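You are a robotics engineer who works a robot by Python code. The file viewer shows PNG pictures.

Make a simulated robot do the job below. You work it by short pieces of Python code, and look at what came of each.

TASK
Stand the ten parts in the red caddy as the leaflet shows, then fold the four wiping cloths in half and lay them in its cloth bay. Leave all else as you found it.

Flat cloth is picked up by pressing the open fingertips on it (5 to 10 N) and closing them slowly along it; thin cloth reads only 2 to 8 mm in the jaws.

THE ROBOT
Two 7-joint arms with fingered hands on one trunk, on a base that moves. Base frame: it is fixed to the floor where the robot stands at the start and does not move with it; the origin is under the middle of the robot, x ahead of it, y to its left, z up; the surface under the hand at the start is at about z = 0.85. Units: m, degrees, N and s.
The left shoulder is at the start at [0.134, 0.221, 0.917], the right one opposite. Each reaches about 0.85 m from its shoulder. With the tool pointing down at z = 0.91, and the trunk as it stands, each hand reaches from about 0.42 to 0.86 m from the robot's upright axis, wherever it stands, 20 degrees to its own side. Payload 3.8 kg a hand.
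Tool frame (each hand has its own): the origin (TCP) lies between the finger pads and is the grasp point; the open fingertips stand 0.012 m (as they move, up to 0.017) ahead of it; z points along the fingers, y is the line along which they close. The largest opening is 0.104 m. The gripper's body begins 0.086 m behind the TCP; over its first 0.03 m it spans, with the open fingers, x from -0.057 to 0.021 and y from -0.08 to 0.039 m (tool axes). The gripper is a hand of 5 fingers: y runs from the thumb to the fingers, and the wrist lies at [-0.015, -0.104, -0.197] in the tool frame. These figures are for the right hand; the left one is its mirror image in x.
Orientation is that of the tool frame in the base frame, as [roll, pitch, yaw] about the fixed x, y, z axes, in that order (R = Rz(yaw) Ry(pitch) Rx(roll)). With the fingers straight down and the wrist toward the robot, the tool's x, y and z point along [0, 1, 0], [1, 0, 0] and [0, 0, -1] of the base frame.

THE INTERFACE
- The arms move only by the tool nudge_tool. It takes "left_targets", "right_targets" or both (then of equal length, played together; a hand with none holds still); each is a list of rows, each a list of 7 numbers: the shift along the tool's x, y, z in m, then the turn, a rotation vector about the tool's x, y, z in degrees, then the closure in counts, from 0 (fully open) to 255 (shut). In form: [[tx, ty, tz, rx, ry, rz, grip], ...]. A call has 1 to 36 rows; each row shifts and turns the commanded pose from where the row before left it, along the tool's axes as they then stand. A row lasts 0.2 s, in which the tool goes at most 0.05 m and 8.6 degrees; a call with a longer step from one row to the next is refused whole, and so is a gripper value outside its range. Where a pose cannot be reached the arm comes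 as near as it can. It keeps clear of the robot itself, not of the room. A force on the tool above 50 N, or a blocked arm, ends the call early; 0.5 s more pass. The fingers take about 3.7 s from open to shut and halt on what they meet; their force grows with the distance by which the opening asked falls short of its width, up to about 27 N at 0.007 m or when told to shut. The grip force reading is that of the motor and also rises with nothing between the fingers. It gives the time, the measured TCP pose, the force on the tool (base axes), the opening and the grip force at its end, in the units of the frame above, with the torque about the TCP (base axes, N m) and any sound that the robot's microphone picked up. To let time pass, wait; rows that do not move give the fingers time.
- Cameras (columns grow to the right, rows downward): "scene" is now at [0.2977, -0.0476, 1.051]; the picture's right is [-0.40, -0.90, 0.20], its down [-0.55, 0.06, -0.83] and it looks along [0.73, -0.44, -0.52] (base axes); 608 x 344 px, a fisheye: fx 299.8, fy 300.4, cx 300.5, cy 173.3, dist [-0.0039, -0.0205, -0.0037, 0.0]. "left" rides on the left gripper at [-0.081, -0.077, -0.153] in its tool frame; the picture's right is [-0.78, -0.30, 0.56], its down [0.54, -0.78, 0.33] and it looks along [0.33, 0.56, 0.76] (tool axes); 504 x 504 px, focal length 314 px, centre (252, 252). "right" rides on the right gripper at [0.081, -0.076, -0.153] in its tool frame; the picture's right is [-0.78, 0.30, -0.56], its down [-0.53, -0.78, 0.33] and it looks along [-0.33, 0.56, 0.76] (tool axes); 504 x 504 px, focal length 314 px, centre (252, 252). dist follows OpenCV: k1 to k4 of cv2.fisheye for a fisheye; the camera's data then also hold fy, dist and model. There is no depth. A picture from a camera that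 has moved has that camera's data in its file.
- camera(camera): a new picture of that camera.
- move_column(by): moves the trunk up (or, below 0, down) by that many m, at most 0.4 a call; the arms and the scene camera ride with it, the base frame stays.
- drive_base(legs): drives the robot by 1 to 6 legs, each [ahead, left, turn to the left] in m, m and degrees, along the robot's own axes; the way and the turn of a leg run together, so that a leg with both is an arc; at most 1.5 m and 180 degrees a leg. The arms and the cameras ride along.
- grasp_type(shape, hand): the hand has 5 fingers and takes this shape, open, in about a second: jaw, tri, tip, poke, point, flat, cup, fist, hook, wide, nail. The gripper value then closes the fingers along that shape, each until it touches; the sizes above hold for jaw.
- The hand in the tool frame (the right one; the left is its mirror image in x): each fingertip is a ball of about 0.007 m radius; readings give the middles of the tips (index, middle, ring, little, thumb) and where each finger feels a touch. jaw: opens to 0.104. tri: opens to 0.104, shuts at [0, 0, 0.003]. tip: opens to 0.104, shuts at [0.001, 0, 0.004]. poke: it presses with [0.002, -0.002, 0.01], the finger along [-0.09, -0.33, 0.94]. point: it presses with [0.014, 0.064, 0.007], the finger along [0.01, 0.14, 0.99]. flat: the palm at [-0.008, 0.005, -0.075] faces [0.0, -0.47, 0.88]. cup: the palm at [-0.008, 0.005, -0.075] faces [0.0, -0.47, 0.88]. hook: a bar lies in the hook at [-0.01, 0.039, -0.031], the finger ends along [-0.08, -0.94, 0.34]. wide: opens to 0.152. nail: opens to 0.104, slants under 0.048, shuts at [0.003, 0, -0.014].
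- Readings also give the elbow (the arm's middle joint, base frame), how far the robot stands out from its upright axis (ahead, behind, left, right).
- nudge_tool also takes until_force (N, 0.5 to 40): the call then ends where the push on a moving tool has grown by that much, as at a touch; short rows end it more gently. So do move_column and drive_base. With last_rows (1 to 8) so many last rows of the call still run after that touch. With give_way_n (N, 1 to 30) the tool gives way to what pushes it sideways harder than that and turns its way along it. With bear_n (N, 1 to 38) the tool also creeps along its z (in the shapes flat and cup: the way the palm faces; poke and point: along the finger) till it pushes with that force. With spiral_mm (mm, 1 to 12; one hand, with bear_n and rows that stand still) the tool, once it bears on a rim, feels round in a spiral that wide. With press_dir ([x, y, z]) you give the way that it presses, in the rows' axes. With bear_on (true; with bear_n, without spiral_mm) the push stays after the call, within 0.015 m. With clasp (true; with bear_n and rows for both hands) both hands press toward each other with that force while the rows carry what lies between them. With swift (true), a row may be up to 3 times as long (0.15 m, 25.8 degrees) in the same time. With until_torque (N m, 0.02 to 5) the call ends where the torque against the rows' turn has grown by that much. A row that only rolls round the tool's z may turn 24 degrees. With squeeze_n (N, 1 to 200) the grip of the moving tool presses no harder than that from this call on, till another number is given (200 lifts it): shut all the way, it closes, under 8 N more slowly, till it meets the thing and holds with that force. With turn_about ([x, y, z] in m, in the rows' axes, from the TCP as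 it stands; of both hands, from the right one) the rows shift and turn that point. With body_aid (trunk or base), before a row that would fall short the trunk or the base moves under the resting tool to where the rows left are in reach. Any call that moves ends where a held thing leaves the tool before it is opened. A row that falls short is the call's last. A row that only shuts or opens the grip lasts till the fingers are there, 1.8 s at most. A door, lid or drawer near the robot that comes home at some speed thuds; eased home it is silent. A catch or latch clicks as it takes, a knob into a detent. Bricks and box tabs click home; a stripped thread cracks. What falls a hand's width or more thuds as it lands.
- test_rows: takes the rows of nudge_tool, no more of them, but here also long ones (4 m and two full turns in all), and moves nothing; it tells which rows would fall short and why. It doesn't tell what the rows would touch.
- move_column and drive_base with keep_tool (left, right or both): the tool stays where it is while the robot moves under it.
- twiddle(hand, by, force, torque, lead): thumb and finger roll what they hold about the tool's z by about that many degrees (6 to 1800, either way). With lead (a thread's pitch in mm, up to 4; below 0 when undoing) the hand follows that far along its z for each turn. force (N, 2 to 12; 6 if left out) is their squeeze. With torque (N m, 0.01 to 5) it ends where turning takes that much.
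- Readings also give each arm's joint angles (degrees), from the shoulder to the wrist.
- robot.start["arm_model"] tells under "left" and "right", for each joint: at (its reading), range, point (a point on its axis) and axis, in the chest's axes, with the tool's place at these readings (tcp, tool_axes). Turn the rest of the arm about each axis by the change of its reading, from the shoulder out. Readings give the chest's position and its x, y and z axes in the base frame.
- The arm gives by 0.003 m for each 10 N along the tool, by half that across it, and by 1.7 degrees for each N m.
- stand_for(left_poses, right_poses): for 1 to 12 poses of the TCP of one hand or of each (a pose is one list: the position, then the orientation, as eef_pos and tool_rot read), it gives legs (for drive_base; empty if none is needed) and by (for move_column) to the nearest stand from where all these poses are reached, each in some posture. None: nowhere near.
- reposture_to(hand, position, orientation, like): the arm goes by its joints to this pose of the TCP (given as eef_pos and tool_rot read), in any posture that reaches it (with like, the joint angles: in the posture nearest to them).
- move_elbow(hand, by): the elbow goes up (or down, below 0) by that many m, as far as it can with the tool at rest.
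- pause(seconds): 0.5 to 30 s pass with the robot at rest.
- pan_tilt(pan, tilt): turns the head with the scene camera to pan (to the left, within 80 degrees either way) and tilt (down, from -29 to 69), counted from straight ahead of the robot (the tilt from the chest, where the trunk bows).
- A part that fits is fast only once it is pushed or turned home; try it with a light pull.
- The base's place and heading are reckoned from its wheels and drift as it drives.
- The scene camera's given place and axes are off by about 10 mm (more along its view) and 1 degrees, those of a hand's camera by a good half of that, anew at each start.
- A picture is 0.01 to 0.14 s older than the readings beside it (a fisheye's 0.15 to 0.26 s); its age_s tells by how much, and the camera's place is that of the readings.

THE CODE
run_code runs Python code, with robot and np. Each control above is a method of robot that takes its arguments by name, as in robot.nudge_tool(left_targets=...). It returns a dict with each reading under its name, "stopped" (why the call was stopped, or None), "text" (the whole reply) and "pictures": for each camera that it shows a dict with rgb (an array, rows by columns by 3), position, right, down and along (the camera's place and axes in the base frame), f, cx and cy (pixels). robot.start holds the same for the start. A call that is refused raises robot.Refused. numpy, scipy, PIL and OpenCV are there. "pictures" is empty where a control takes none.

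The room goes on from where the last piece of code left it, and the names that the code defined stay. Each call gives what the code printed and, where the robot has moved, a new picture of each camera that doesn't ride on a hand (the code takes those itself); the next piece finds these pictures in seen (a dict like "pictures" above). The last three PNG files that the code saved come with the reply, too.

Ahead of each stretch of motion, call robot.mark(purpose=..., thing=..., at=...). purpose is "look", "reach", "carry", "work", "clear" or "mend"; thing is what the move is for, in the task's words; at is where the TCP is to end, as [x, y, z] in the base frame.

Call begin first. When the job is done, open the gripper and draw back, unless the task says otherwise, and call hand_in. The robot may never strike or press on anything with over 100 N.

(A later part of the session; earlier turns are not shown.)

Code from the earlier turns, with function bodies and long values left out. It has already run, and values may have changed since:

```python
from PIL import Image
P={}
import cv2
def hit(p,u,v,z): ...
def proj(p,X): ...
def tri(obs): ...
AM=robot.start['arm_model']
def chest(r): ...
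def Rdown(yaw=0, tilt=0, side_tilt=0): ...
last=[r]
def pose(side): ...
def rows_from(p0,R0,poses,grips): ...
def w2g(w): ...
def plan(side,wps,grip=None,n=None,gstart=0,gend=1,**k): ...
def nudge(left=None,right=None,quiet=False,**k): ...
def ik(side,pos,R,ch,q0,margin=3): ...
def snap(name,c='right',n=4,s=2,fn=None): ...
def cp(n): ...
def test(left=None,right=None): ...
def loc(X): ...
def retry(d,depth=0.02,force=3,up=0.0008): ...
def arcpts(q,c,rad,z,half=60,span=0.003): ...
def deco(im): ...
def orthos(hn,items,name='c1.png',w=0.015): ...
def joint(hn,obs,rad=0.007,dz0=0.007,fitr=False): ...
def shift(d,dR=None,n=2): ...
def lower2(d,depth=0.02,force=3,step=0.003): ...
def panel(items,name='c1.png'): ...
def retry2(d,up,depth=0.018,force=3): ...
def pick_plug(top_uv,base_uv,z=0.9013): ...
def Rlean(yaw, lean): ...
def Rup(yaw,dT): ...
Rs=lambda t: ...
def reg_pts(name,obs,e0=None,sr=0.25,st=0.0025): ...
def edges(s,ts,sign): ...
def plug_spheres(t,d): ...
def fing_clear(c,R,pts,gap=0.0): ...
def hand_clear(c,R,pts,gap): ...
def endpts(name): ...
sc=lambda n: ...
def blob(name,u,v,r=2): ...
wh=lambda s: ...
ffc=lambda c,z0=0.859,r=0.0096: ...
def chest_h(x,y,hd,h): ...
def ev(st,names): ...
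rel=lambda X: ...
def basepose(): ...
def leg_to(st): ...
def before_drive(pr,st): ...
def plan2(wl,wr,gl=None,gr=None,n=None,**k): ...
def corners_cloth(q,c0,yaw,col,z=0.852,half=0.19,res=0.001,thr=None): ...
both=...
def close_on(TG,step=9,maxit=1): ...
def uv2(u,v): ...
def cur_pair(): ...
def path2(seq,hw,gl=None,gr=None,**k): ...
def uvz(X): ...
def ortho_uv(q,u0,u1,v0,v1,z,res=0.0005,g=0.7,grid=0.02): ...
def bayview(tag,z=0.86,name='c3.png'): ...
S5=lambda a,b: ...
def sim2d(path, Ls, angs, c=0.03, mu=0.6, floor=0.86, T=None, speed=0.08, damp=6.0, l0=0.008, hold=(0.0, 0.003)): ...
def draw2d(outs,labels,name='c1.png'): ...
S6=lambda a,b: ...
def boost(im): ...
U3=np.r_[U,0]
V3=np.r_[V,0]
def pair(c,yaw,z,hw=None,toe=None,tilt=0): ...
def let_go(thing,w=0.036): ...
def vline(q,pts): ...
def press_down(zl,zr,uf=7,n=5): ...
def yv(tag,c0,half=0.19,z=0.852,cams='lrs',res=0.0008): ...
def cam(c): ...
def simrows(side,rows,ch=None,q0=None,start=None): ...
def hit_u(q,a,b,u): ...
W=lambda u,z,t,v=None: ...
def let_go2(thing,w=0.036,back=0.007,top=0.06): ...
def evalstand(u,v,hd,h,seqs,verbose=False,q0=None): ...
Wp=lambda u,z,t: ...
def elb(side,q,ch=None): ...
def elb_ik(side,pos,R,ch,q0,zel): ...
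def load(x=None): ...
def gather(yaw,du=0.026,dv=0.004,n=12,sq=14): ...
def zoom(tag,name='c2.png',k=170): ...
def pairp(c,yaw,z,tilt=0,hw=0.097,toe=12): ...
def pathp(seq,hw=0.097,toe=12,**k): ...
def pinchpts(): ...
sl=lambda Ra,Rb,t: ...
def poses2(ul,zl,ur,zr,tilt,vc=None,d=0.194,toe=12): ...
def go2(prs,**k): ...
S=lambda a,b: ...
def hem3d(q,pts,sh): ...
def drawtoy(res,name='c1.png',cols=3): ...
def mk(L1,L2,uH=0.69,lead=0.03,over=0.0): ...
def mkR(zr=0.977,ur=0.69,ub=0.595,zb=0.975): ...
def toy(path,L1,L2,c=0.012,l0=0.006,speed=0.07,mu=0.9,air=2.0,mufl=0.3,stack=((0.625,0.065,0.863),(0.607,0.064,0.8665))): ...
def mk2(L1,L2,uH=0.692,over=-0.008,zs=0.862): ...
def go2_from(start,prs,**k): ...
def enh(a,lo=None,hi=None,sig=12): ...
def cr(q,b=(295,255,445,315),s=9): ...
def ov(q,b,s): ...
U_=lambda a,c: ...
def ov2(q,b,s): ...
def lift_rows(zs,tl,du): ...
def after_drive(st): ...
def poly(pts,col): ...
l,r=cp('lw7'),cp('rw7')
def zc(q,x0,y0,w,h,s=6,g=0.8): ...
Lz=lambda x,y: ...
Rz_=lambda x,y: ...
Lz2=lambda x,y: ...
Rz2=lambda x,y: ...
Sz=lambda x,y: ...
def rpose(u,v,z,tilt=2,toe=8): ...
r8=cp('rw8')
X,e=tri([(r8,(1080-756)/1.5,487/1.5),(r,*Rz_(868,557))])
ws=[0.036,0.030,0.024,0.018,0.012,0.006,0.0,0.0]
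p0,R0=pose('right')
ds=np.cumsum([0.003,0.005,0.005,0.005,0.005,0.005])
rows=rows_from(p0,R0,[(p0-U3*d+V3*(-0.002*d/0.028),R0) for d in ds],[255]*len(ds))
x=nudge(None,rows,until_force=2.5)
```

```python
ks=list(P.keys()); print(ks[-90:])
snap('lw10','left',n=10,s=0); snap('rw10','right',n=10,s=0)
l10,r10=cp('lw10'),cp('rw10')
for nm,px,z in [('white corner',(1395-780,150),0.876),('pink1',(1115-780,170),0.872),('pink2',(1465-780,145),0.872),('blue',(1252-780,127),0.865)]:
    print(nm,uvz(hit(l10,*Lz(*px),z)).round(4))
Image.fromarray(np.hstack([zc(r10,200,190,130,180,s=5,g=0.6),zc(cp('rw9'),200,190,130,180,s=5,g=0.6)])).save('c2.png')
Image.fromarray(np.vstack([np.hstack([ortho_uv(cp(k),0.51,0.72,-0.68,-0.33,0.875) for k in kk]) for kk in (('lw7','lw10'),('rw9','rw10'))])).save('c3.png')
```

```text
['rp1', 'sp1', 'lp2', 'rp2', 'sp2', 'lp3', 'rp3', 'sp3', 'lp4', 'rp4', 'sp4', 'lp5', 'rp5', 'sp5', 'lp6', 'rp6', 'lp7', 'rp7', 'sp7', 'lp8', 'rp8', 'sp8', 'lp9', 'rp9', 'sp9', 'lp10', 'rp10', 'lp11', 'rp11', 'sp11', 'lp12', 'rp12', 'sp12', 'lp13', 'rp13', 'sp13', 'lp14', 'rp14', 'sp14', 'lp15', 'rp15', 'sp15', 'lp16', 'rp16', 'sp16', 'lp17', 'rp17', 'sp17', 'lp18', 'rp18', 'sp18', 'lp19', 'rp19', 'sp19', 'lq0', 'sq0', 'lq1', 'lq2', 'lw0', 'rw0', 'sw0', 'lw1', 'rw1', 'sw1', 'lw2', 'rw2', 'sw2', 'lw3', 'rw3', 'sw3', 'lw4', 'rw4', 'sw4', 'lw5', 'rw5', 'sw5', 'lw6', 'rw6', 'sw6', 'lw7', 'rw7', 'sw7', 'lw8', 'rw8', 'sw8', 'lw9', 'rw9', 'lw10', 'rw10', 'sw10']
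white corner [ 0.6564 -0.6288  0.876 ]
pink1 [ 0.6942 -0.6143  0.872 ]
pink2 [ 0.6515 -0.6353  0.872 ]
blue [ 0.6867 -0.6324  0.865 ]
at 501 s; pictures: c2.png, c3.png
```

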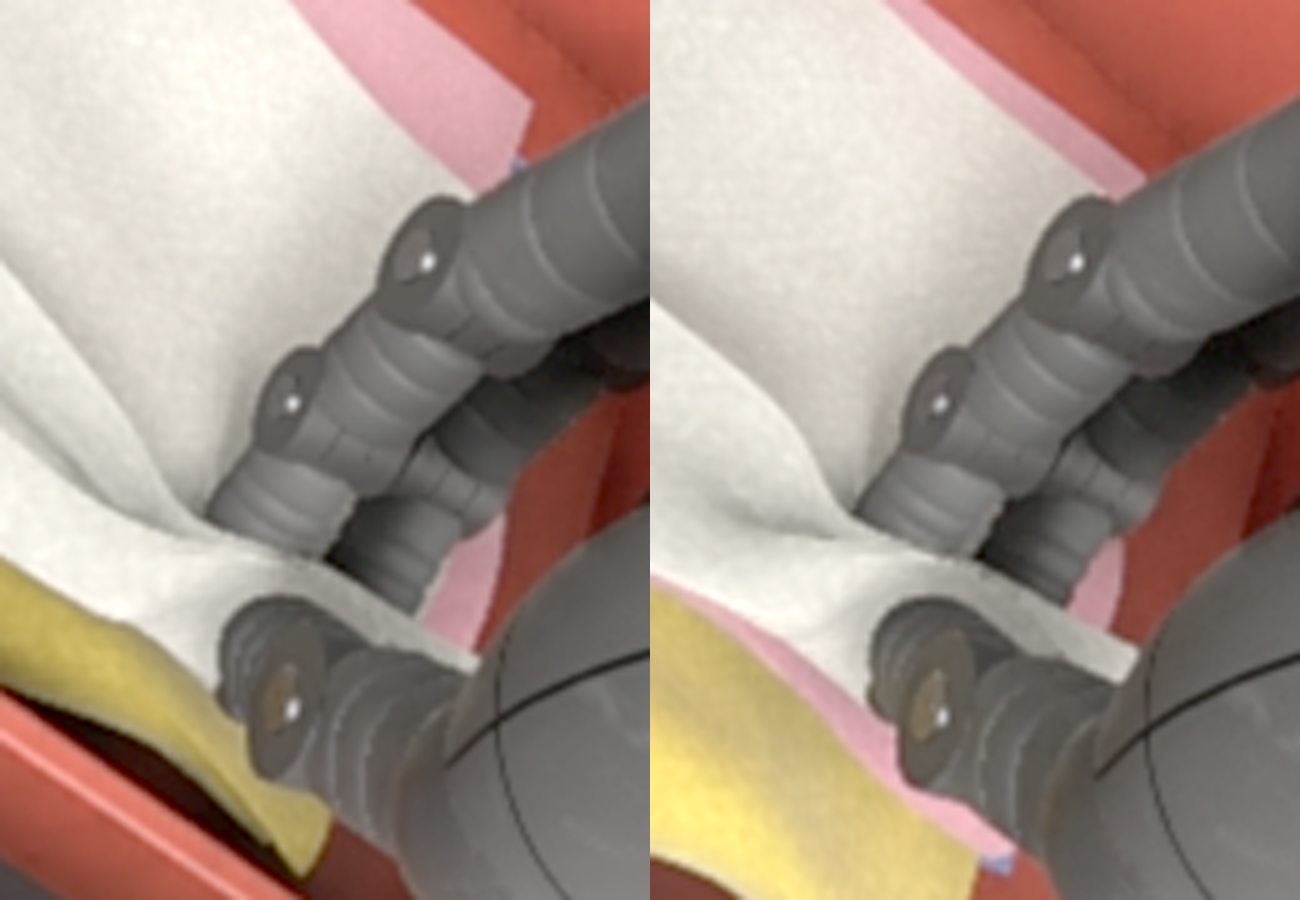

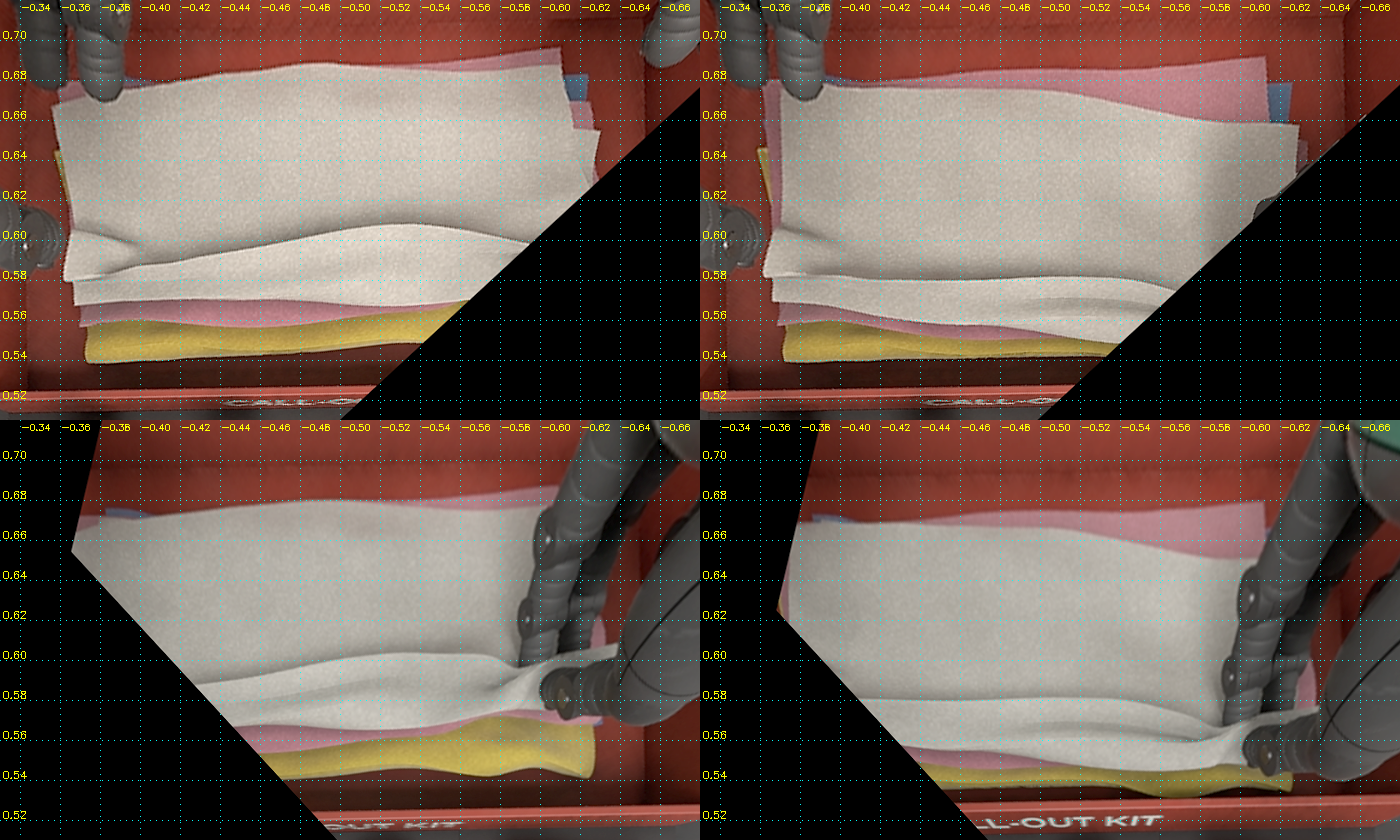

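```python
def enh(im,k=2.5):
    f=im.astype(np.float32); b=cv2.GaussianBlur(f,(0,0),1.2); m=cv2.GaussianBlur(f,(0,0),12); return np.clip(m+(b-m)*k,0,255).astype(np.uint8)
Image.fromarray(np.vstack([np.hstack([ortho_uv(cp(k),0.51,0.72,-0.68,-0.33,0.872,grid=0.04) for k in kk]) for kk in (('lp19','rp19'),('lp18','rp18'),('sp19','sw4'))])).save('c3.png')
Image.fromarray(np.hstack([P['lp19']['rgb'],P['rp19']['rgb']])).resize((1612,806),Image.LANCZOS).save('c1.png')
```

```text
at 501 s; pictures: c3.png, c1.png
```

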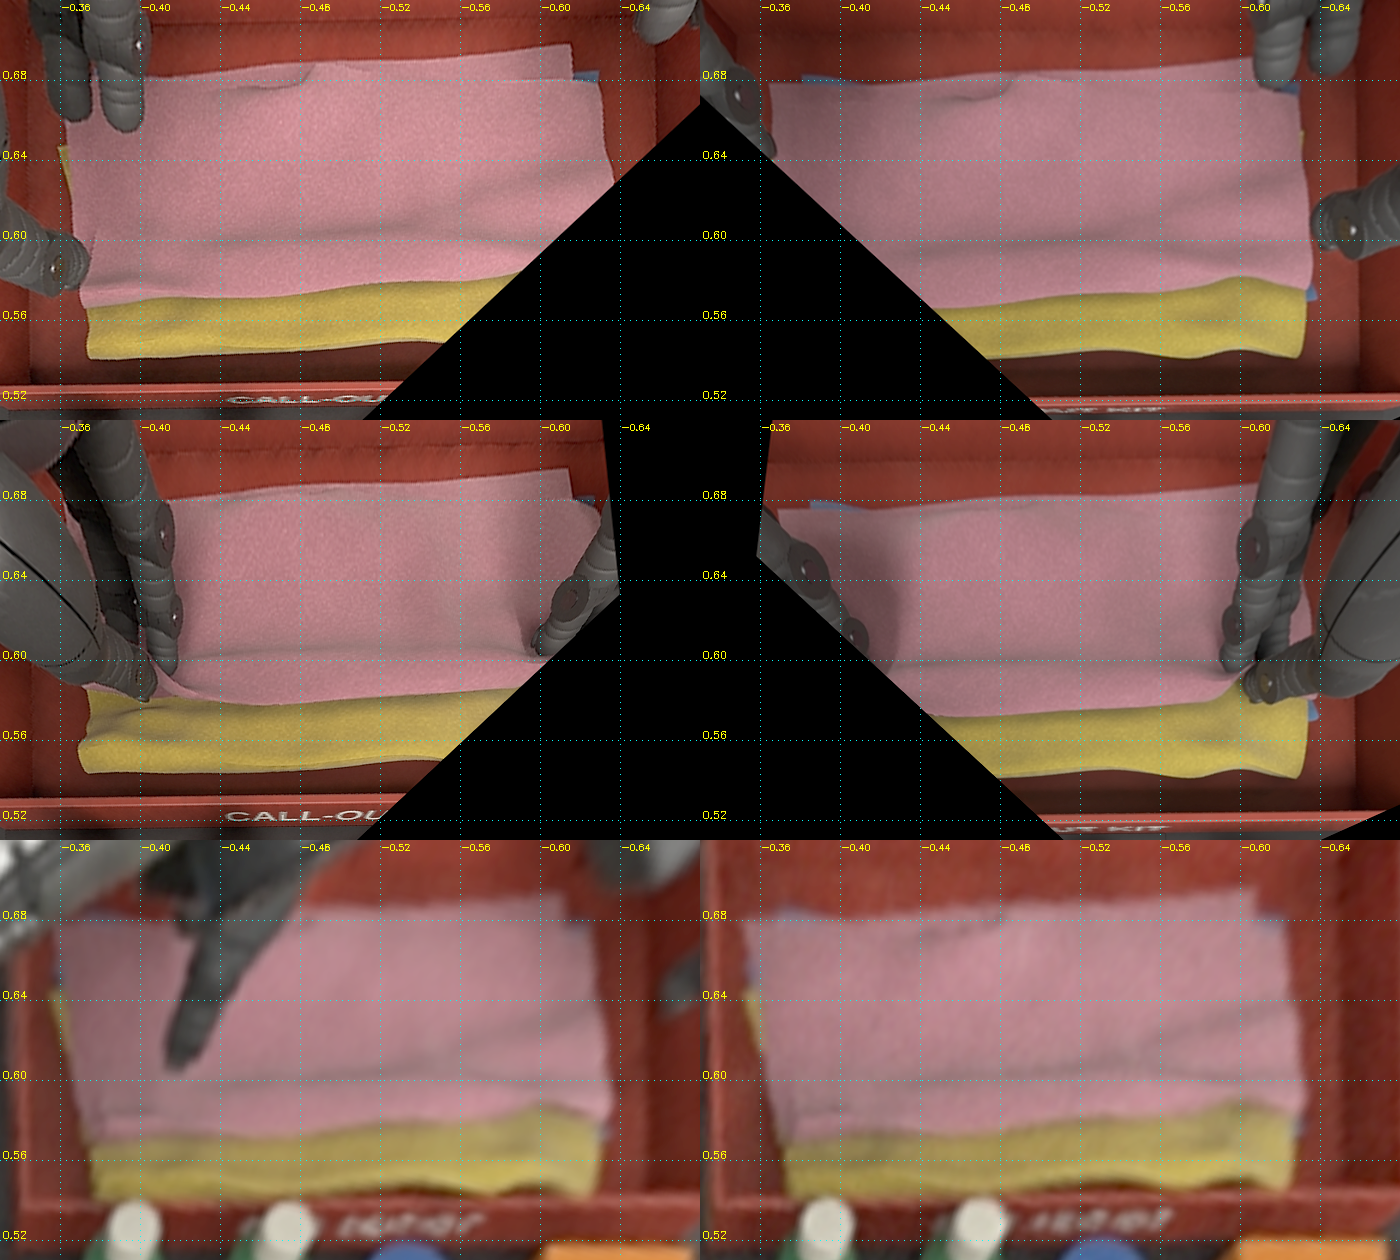

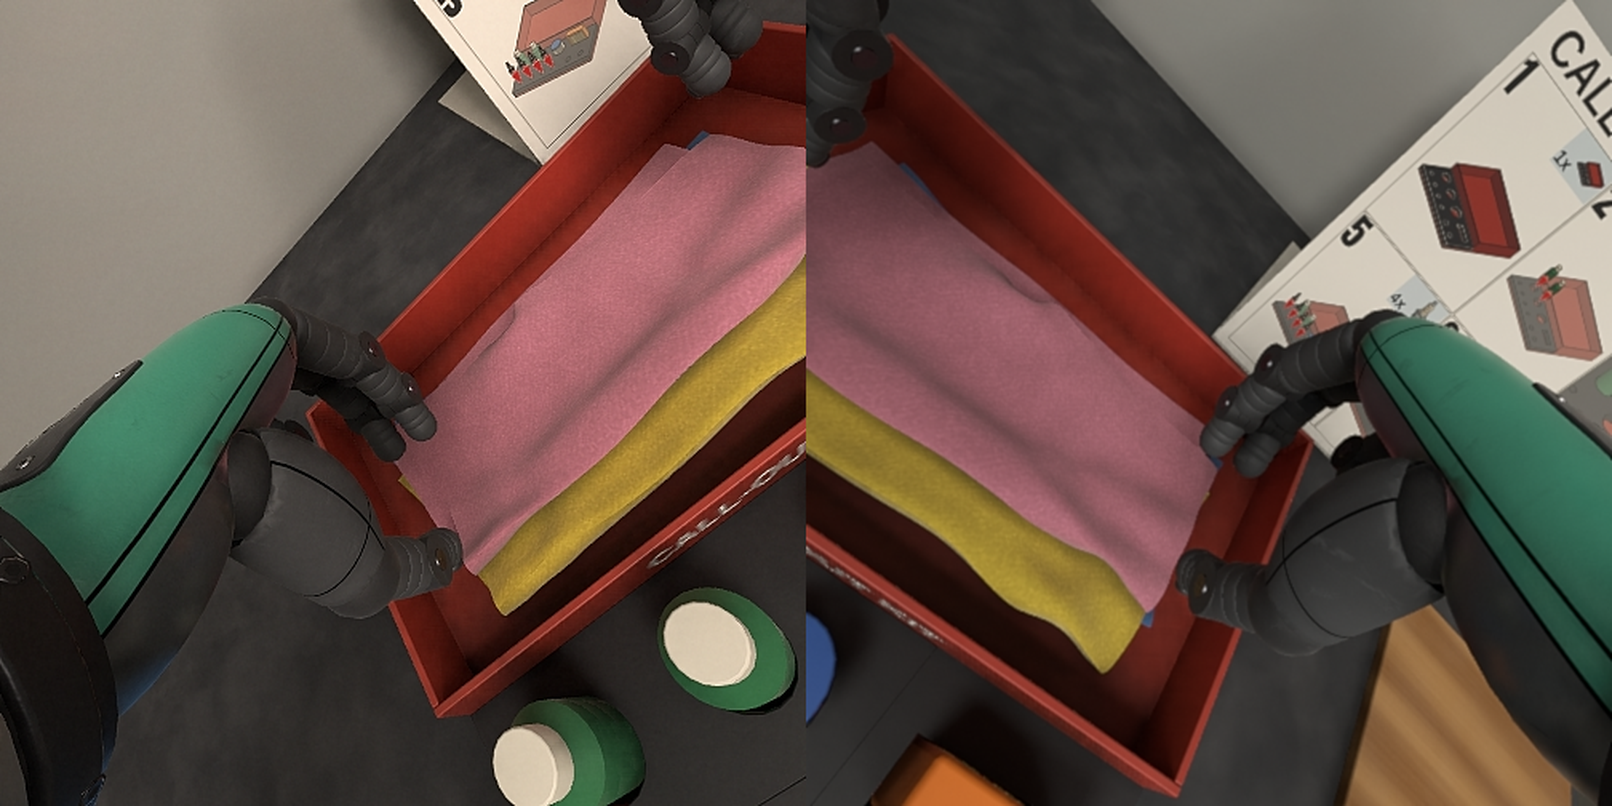

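```python
p0,R0=pose('right')
robot.mark(purpose='mend',thing='white and pink wiping cloths',at=(p0+U3*0.03).tolist())
ds=np.cumsum([0.003,0.005,0.005,0.005,0.004])
rows=rows_from(p0,R0,[(p0+U3*d-np.array([0,0,min(0.003,d*0.4)]),R0) for d in ds],[255]*len(ds))
x=nudge(None,rows,until_force=3); both('w11')
print(uvz(pose('right')[0]))
Image.fromarray(np.hstack([zc(cp('lw10'),374,70,130,145),zc(cp('lw11'),374,70,130,145)])).save('c2.png')
Image.fromarray(np.vstack([np.hstack([ortho_uv(cp(k),0.51,0.72,-0.68,-0.33,0.875) for k in kk]) for kk in (('lw10','lw11'),('rw10','rw11'))])).save('c3.png')
```

```text
t 502.7 stopped: None
right [0.4901, -0.6702, 0.8922] [177.9, -0.1, 90.4] F [-0.2, 0.0, -0.1] T [0.0, -0.01, -0.01] w 0.0087 gf 9.8 q [14.4, 52.7, -11.8, 108.1, 44.8, -63.3, 15.8]
  right joints allow a turn about the tool's z of : [210.0, -180.0]
  stops so far : 1
[ 0.5734 -0.6005  0.8922]
at 503 s; pictures: scene, c1.png, c2.png, c3.png
```

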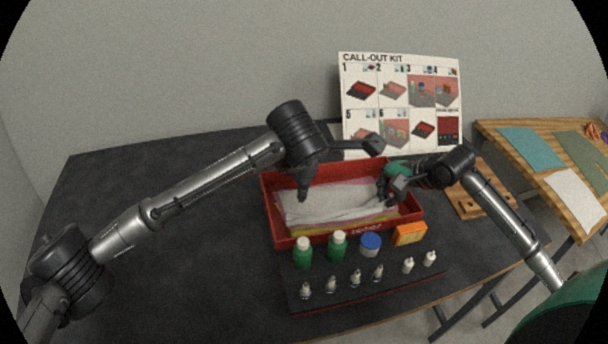

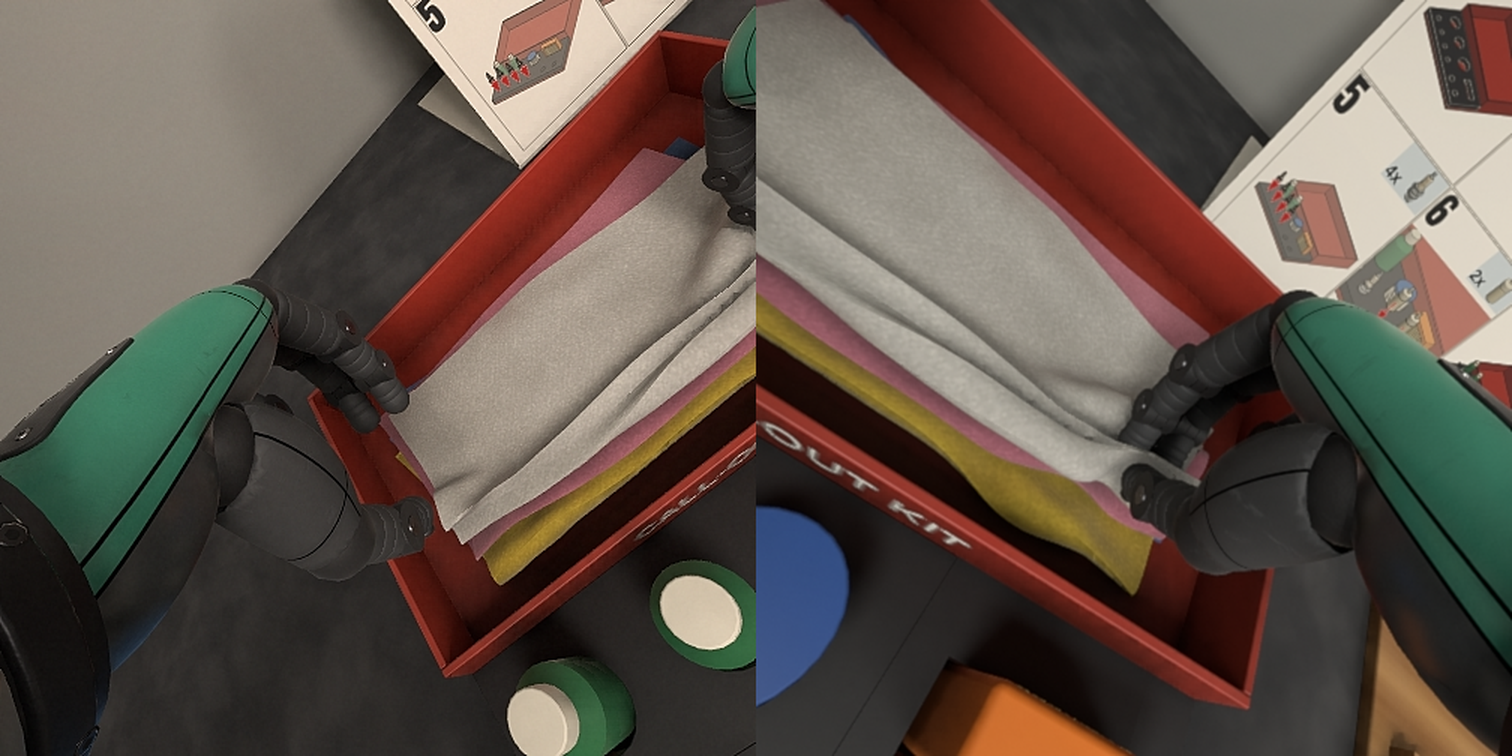

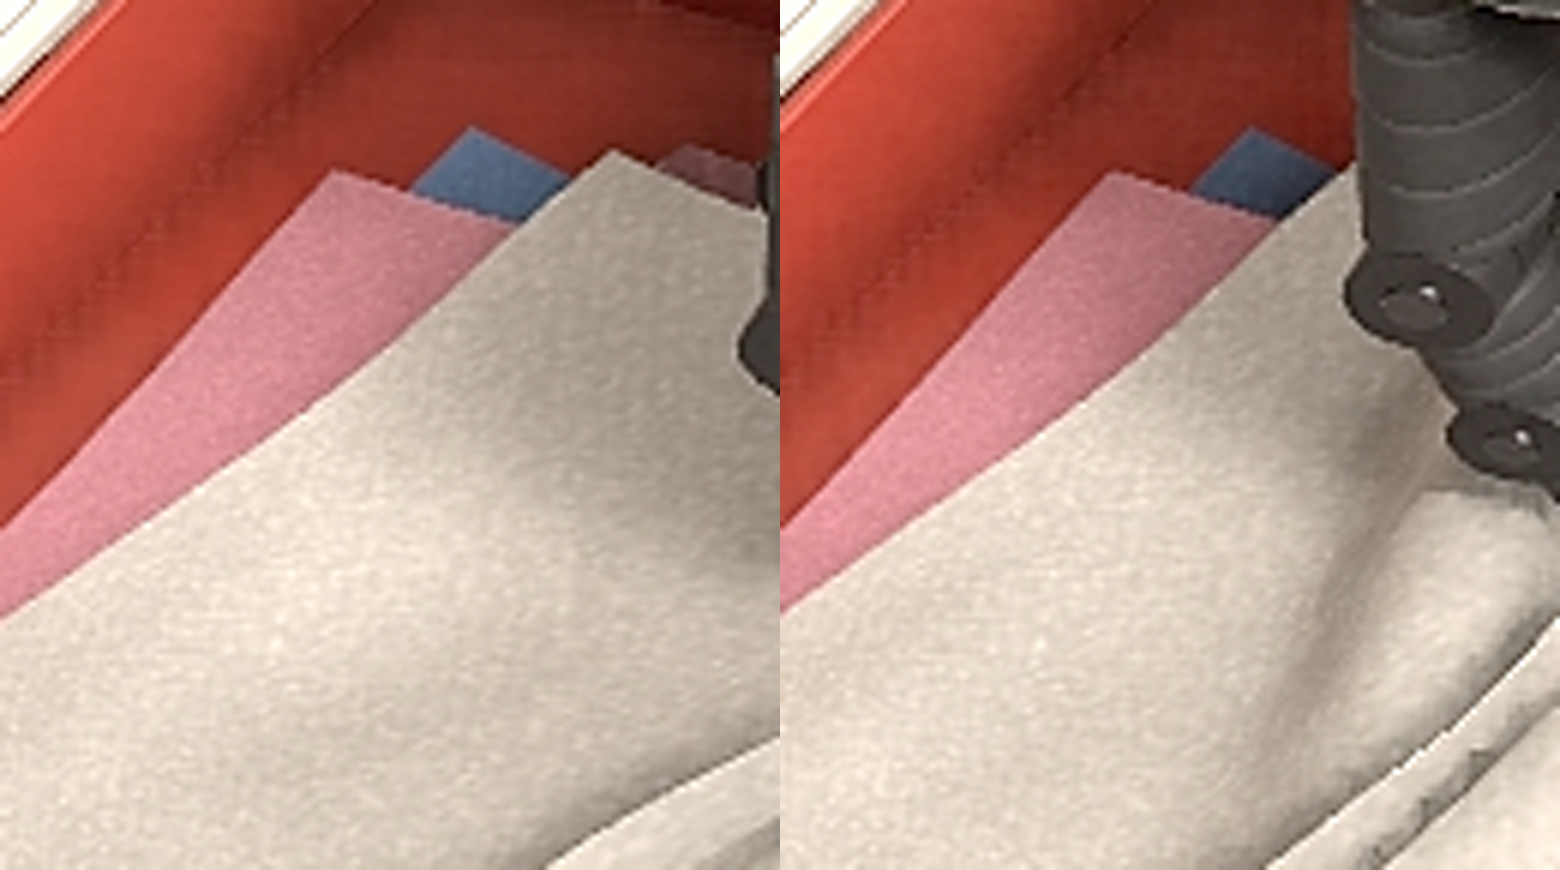

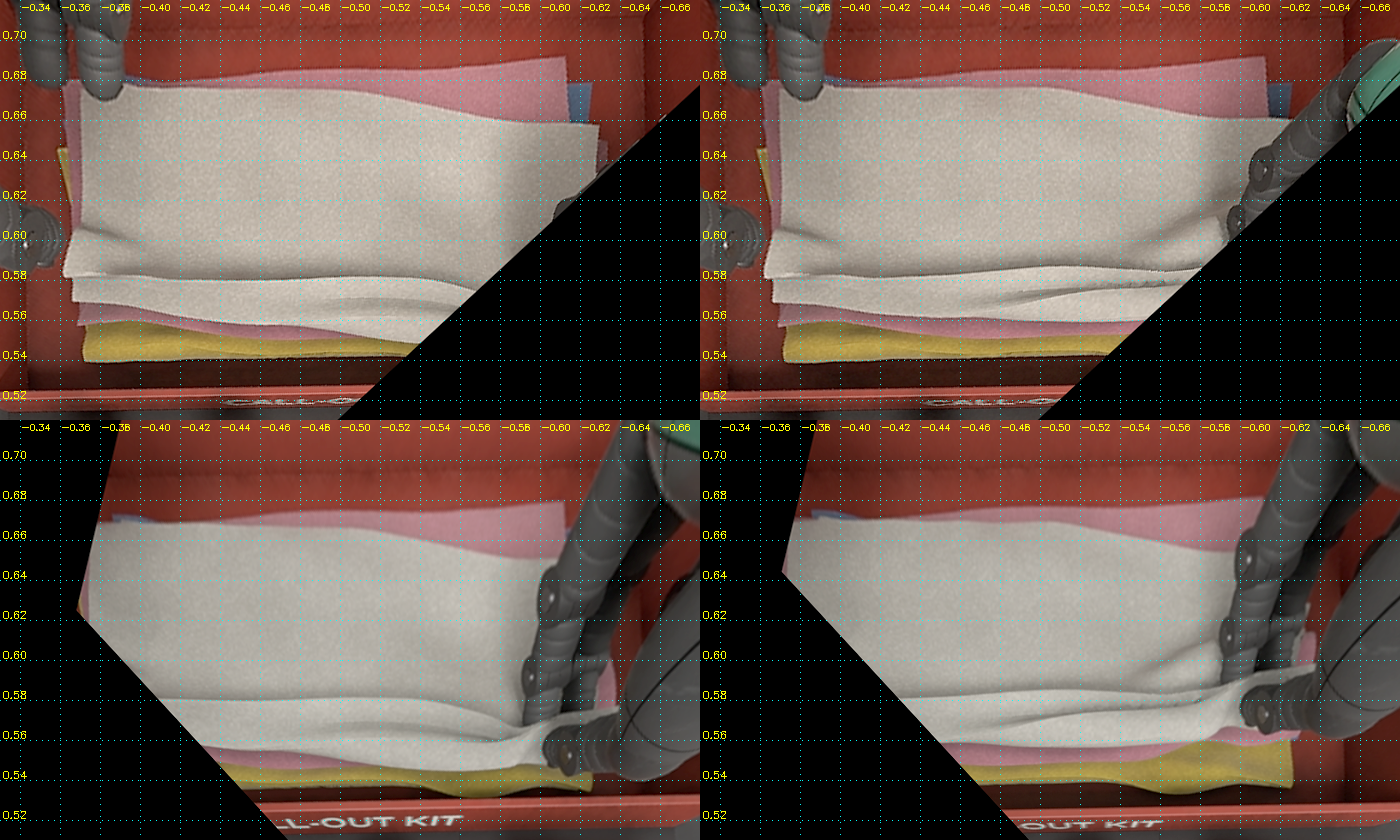

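```python
snap('lw11','left',n=10,s=0); snap('rw11','right',n=10,s=0); snap('sw11','scene',n=12,s=0)
l11,r11,s11=cp('lw11'),cp('rw11'),cp('sw11')
Image.fromarray(np.hstack([zc(l11,255,270,110,120,s=7),zc(r11,230,250,110,120,s=7,g=0.6)])).save('c2.png')
Image.fromarray(zc(s11,262,165,150,80,s=10)).save('c3.png')
OFF={'left':0.001,'right':0.0025}
def sp(s,u,v,z,tilt=2,toe=None):
    toe=(8 if s=='right' else 10) if toe is None else toe
    R_=Rdown(-7.5+(toe if s=='right' else -toe),tilt); return (np.r_[uv2(u,v),z]-R_[:,1]*OFF[s],R_)
ch=chest(last[0])
for s,v in (('left',-0.38),('right',-0.60)):
    q=last[0][s+'_joint angles']
    for u,z,t in [(0.58,0.89,2),(0.62,0.935,6),(0.66,0.98,10),(0.66,1.0,10),(0.56,1.0,4),(0.54,0.985,2),(0.6,0.92,0),(0.665,0.893,0)]:
        q,e,a=ik(s,*sp(s,u,v,z,t),ch,q); print(s,u,z,t,q.round(0),round(e*1000,1),round(a,1),elb(s,q).round(3))
print(AM['left']['range'])
```

```text
left 0.58 0.89 2 [ 61.   8. -74.  86.  22. -78.  62.] 0.0 0.0 [ 0.339 -0.045  1.059]
left 0.62 0.935 6 [ 66.   7. -71.  83.  23. -76.  59.] 0.0 0.0 [ 0.352 -0.052  1.081]
left 0.66 0.98 10 [ 70.   5. -69.  77.  24. -74.  56.] 0.0 0.0 [ 0.362 -0.061  1.104]
left 0.66 1.0 10 [ 72.   5. -68.  78.  25. -75.  55.] 0.0 0.0 [ 0.366 -0.061  1.112]
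left 0.56 1.0 4 [ 69.   9. -68.  97.  28. -91.  62.] 0.0 0.0 [ 0.358 -0.041  1.095]
left 0.54 0.985 2 [ 67.   9. -69. 100.  28. -93.  64.] 0.0 0.0 [ 0.354 -0.039  1.087]
left 0.6 0.92 0 [ 65.   6. -71.  82.  28. -79.  58.] 0.0 0.0 [ 0.351 -0.056  1.078]
left 0.665 0.893 0 [ 68.  -1. -70.  60.  30. -67.  50.] 0.0 0.0 [ 0.355 -0.092  1.091]
right 0.58 0.89 2 [ 16.  52. -13. 107.  45. -63.  15.] 0.0 0.0 [ 0.159 -0.729  1.037]
right 0.62 0.935 6 [ 25.  49. -14. 103.  45. -65.  13.] 0.0 0.0 [ 0.189 -0.72   1.04 ]
right 0.66 0.98 10 [ 34.  46. -16.  98.  45. -66.  10.] 0.0 0.0 [ 0.222 -0.709  1.047]
right 0.66 1.0 10 [ 36.  47. -16.  98.  46. -69.  11.] 0.0 0.0 [ 0.228 -0.71   1.053]
right 0.56 1.0 4 [ 18.  55.  -2. 118.  51. -77.  17.] 0.0 0.0 [ 0.163 -0.742  1.056]
right 0.54 0.985 2 [ 12.  56.   1. 120.  51. -77.  18.] 0.0 0.0 [ 0.147 -0.745  1.054]
right 0.6 0.92 0 [ 24.  46. -12. 103.  44. -73.  11.] 0.0 0.0 [ 0.19  -0.711  1.028]
right 0.665 0.893 0 [ 36.  38. -19.  84.  41. -68.   4.] 0.0 0.0 [ 0.241 -0.675  1.026]
[[-66.0, 170.0], [-23.0, 147.0], [-147.0, 147.0], [2.0, 144.0], [-164.0, 164.0], [-115.0, 115.0], [-172.0, 172.0]]
at 503 s; pictures: c2.png, c3.png
```

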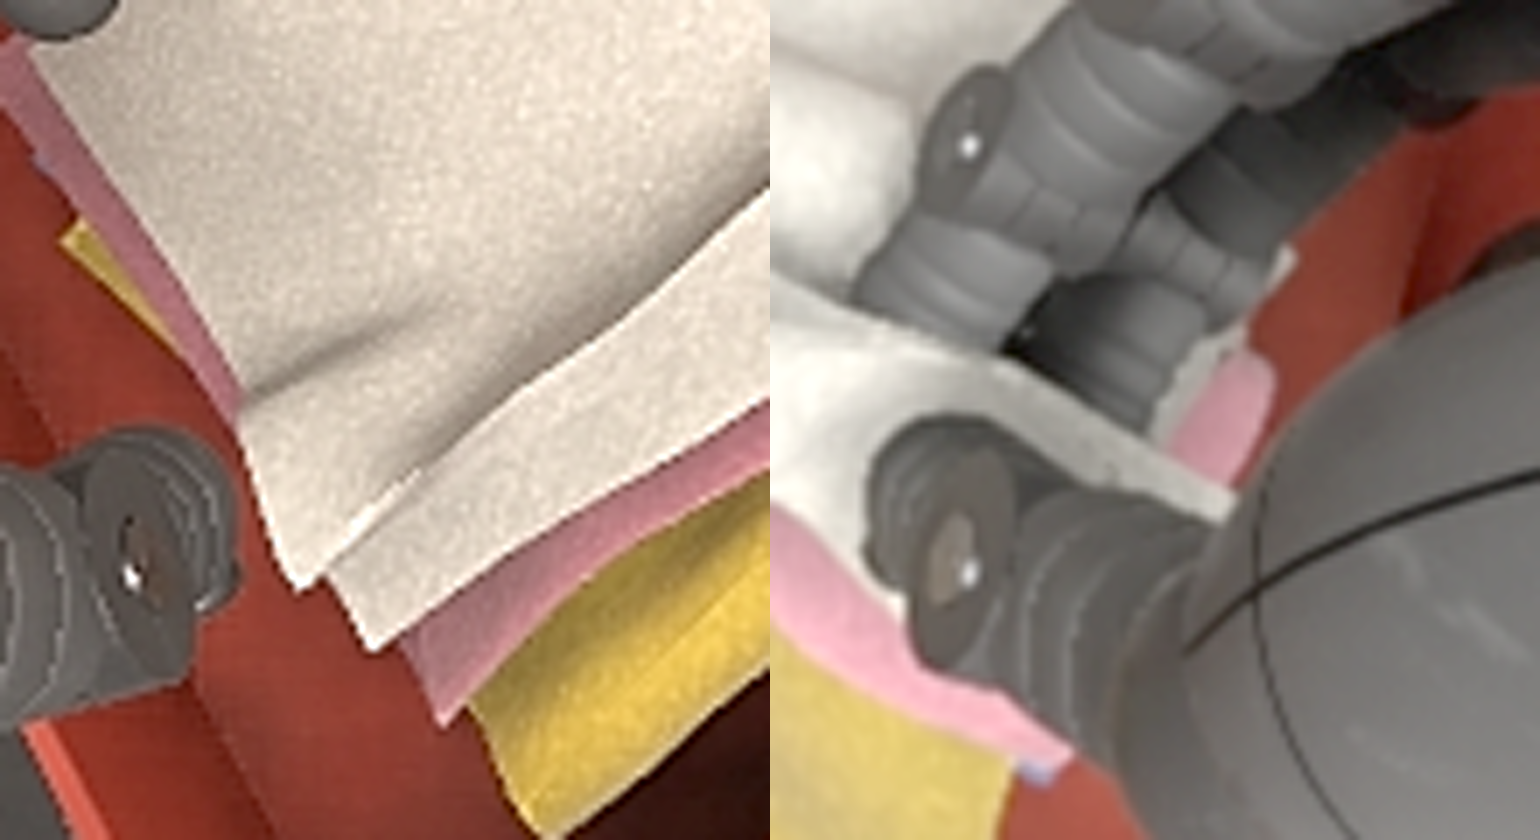

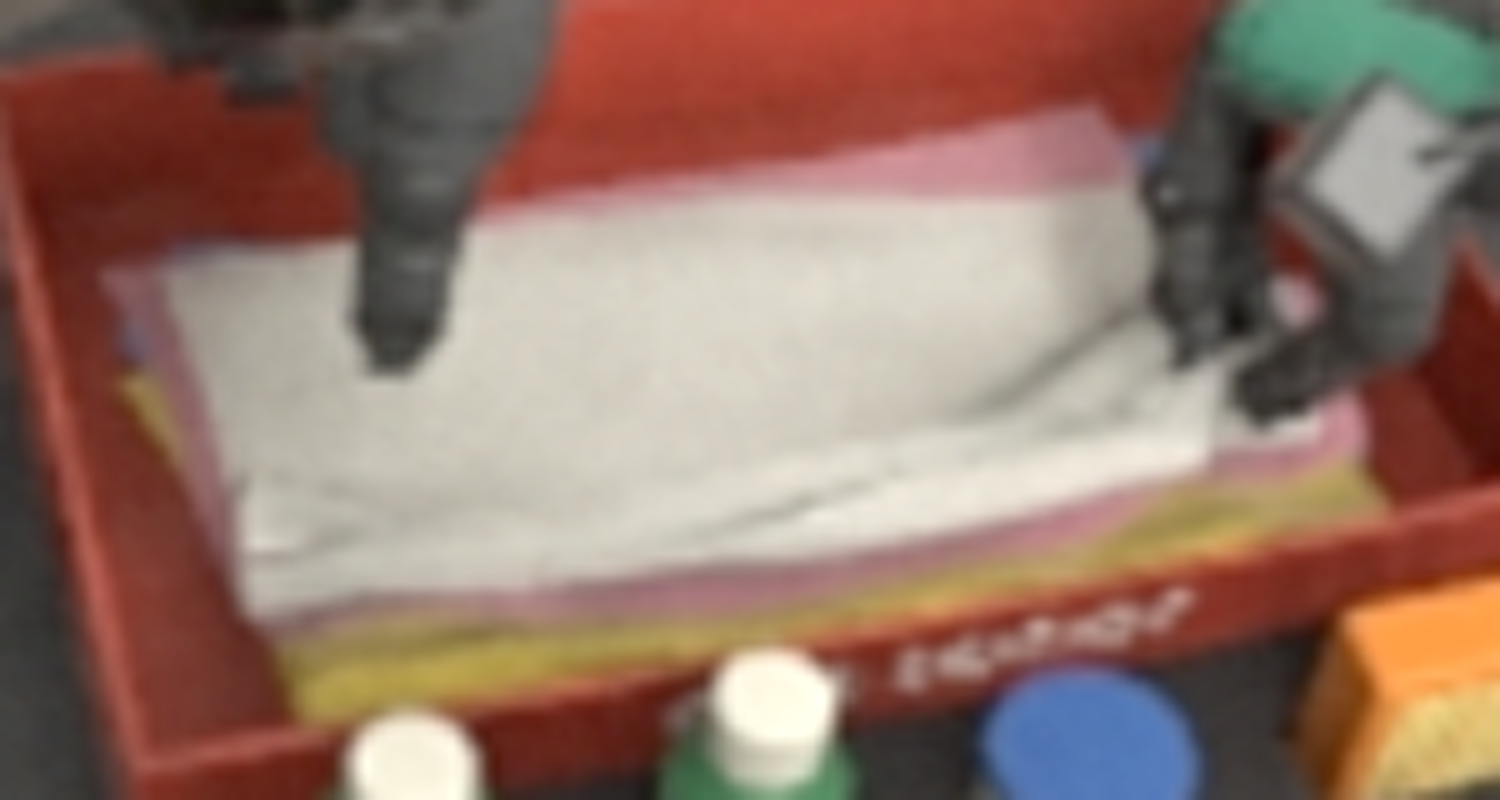

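```python
tg=sp('left',0.579,-0.381,0.899)
robot.mark(purpose='mend',thing='white wiping cloth',at=tg[0].tolist())
rows=plan('left',[sp('left',0.579,-0.381,0.925),tg],grip=w2g(0.036),vmax=0.018,corner=0.01)
if test(rows,None):
    x=nudge(rows,None); both('w12'); snap('lw12','left',n=8,s=0)
    Image.fromarray(zc(cp('lw12'),215,240,130,145)).save('c2.png'); print(x['left_fingertips'])
```

```text
TEST: every row is in reach
t 504.6 stopped: None
left [0.5235, -0.4527, 0.8985] [178.0, -0.2, 72.4] F [-0.2, 0.1, -0.6] T [-0.03, -0.04, 0.01] w 0.0358 gf 0.2 q [61.0, 8.1, -72.3, 87.2, 21.9, -79.3, 61.2]
  left joints allow a turn about the tool's z of : [120.0, -70.0]
  stops so far : 1
[[-0.0094, 0.0242, 0.0034], [0.0087, 0.0252, 0.0037], [0.0254, -0.0072, -0.0552], [0.0373, -0.0083, -0.062], [0.0007, -0.0258, 0.0023]]
at 505 s; pictures: scene, c1.png, c2.png
```

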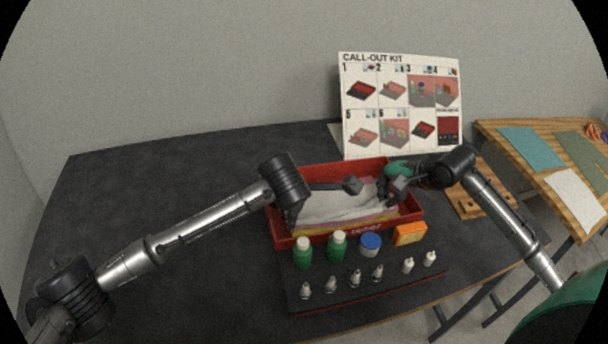

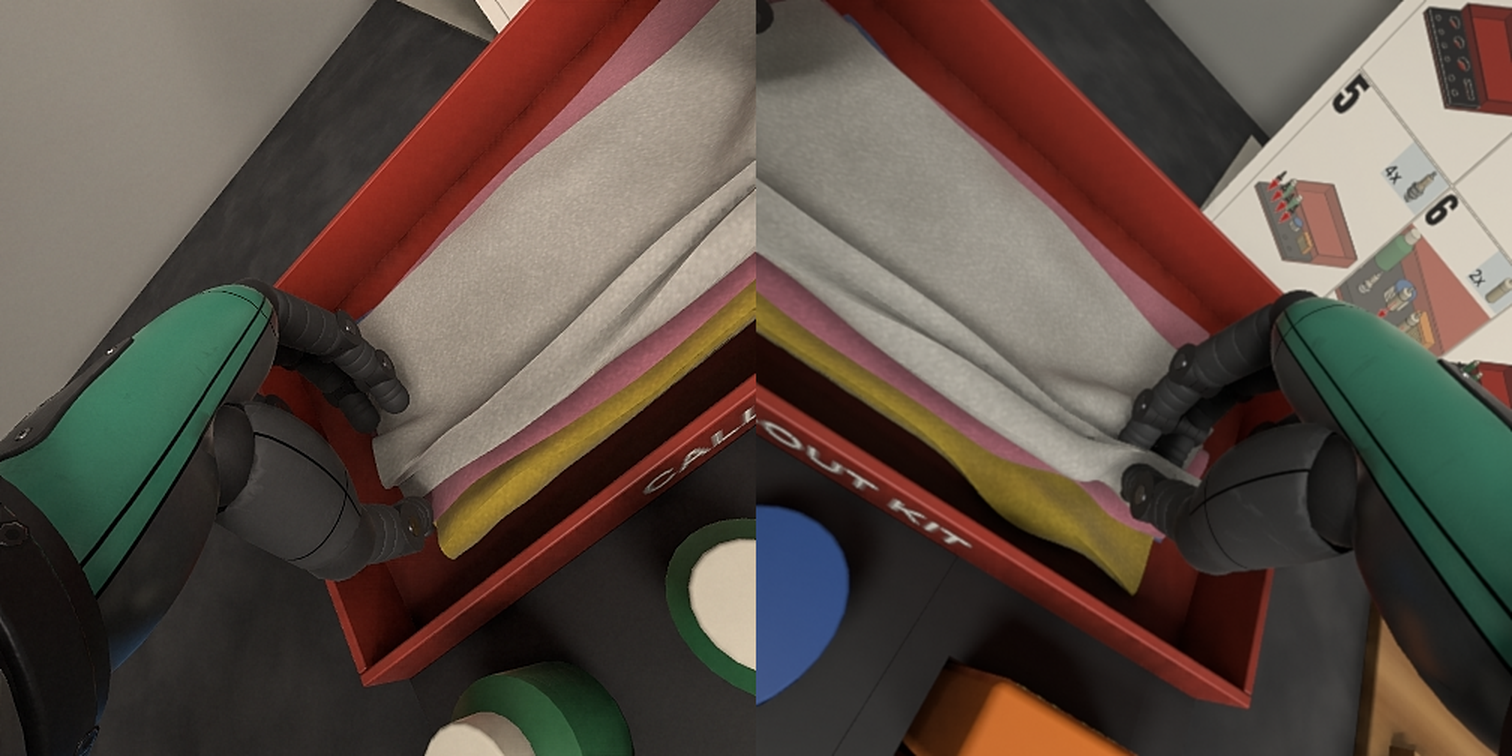

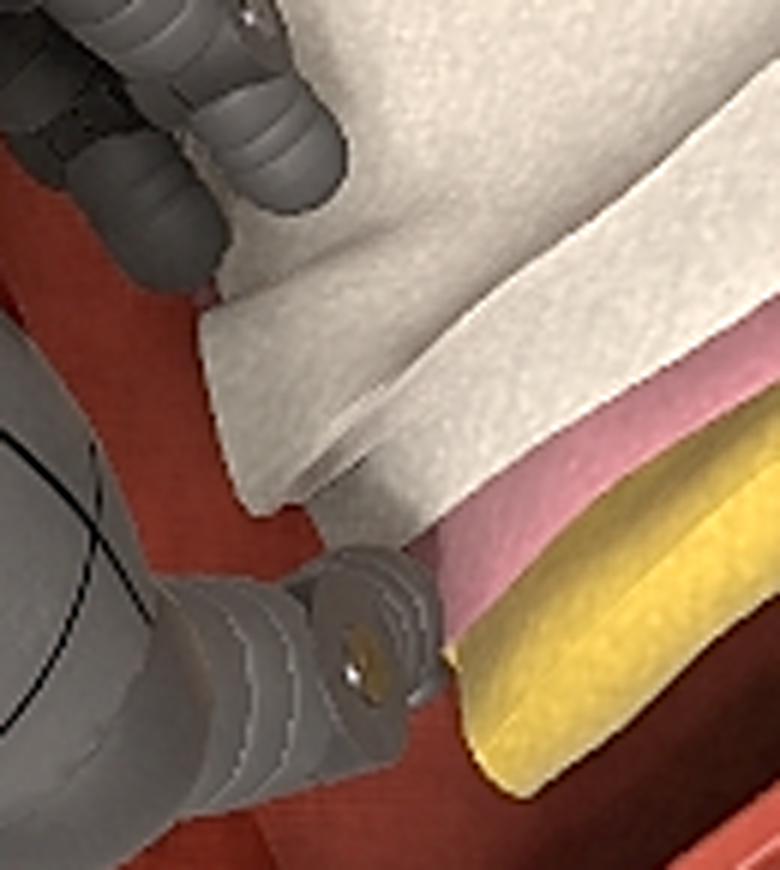

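```python
l12=cp('lw12'); A=lambda x,y:(255+x/7-0.43,270+y/7-0.43); B=lambda x,y:(215+x/6-0.42,240+y/6-0.42)
for nm,a,b_ in [('cone tip',(300,590),(255,517)),('cone back',(240,425),(200,315)),('notch',(325,573),(303,503)),('ridge pt',(420,470),(390,383)),('pink/yel',(470,705),(447,652)),('cone end',(430,298),(425,210)),('yel corner',(545,845),(527,799))]:
    X,e=tri([(l11,*A(*a)),(l12,*B(*b_))]); print(nm,uvz(X).round(4),e)
def curve(pa,pb):
    for b_ in pb:
        best=None
        for z in np.arange(0.86,0.91,0.0005):
            X=hit(l12,*B(*b_),z); q=proj(l11,X); pts=np.array([A(*a) for a in pa]); 
            t=np.linspace(0,len(pts)-1,400); c_=np.c_[np.interp(t,range(len(pts)),pts[:,0]),np.interp(t,range(len(pts)),pts[:,1])]
            d=np.linalg.norm(c_-q,axis=1).min()
            if best is None or d<best[0]: best=(d,X)
        print('   ',uvz(best[1]).round(4),round(best[0],2))
print('ridge'); curve([(325,573),(420,478),(520,392),(630,310),(770,188)],[(400,380),(480,298),(600,215)])
print('white front'); curve([(375,652),(500,568),(620,490),(770,400)],[(440,520),(520,460),(650,380)])
print('pink front'); curve([(445,727),(520,655),(620,563),(770,470)],[(480,620),(580,510),(700,430)])
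T=pose('left')[0]+np.array(last[0]['left_fingertips'])[[0,1,4]]@pose('left')[1].T; print([uvz(t).round(4) for t in T])
```

```text
cone tip [ 0.5742 -0.3675  0.8904] [array([-0.2,  0.5]), array([ 0.3, -0.7])]
cone back [ 0.5915 -0.3757  0.8993] [array([ 0.2, -0.4]), array([-0.3,  0.5])]
notch [ 0.581  -0.3659  0.874 ] [array([-0.1,  0.3]), array([ 0.2, -0.3])]
ridge pt [ 0.5763 -0.3879  0.8899] [array([-0.4,  0.7]), array([ 0.6, -0.9])]
pink/yel [ 0.5563 -0.3731  0.8755] [array([-0.1,  0.6]), array([ 0.2, -0.7])]
cone end [ 0.6011 -0.397   0.8724] [array([-0.7,  0.8]), array([ 1. , -1.1])]
yel corner [ 0.5404 -0.3709  0.8714] [array([ 0. , -0.3]), array([-0. ,  0.4])]
ridge
    [ 0.5764 -0.3879  0.8885] 0.09
    [ 0.5734 -0.4016  0.8955] 0.08
    [ 0.5757 -0.4149  0.889 ] 0.03
white front
    [ 0.5661 -0.3806  0.879 ] 0.05
    [ 0.5632 -0.3929  0.884 ] 0.02
    [ 0.5627 -0.4077  0.8805] 0.04
pink front
    [ 0.5592 -0.3753  0.869 ] 0.04
    [ 0.5551 -0.3953  0.884 ] 0.04
    [ 0.5563 -0.4084  0.8785] 0.06
[array([ 0.6004, -0.394 ,  0.8959]), array([ 0.6046, -0.3764,  0.8957]), array([ 0.5529, -0.3753,  0.8953])]
at 505 s; pictures: none, as the robot has not moved
```

```python
p0,R0=pose('left')
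ws=[0.036,0.034,0.028,0.022,0.016,0.010,0.004,0.0,0.0]; f=[0.4,0.8,1,1,1,1,1,1,1]
rows=rows_from(p0,R0,[(p0+k*(np.array([0,0,-0.008])-V3*0.006+U3*0.001),R0) for k in f],[w2g(w) if w>0 else 255 for w in ws])
x=nudge(rows,None,squeeze_n=12); both('w13'); print(x['left_fingertips'],uvz(pose('left')[0]))
Image.fromarray(zc(cp('lw13'),215,240,130,145)).save('c2.png')
```

```text
t 507.0 stopped: None
left [0.5235, -0.4582, 0.8906] [177.9, -0.1, 72.4] F [0.0, 0.0, -0.5] T [-0.03, -0.04, 0.0] w 0.0104 gf 12.2 q [60.5, 7.0, -72.8, 85.4, 21.1, -78.2, 61.4]
  left_mean force : [-0.06, -0.04, -0.36]
  right_mean force : [-0.03, -0.09, -0.09]
  left joints allow a turn about the tool's z of : [110.0, -70.0]
  stops so far : 1
[[-0.008, 0.01, 0.0028], [0.0097, 0.0088, 0.003], [0.0252, -0.0047, -0.0656], [0.037, -0.0051, -0.0704], [-0.0008, -0.0043, -0.0003]] [ 0.5788 -0.3859  0.8906]
at 507 s; pictures: scene, c1.png, c2.png
```

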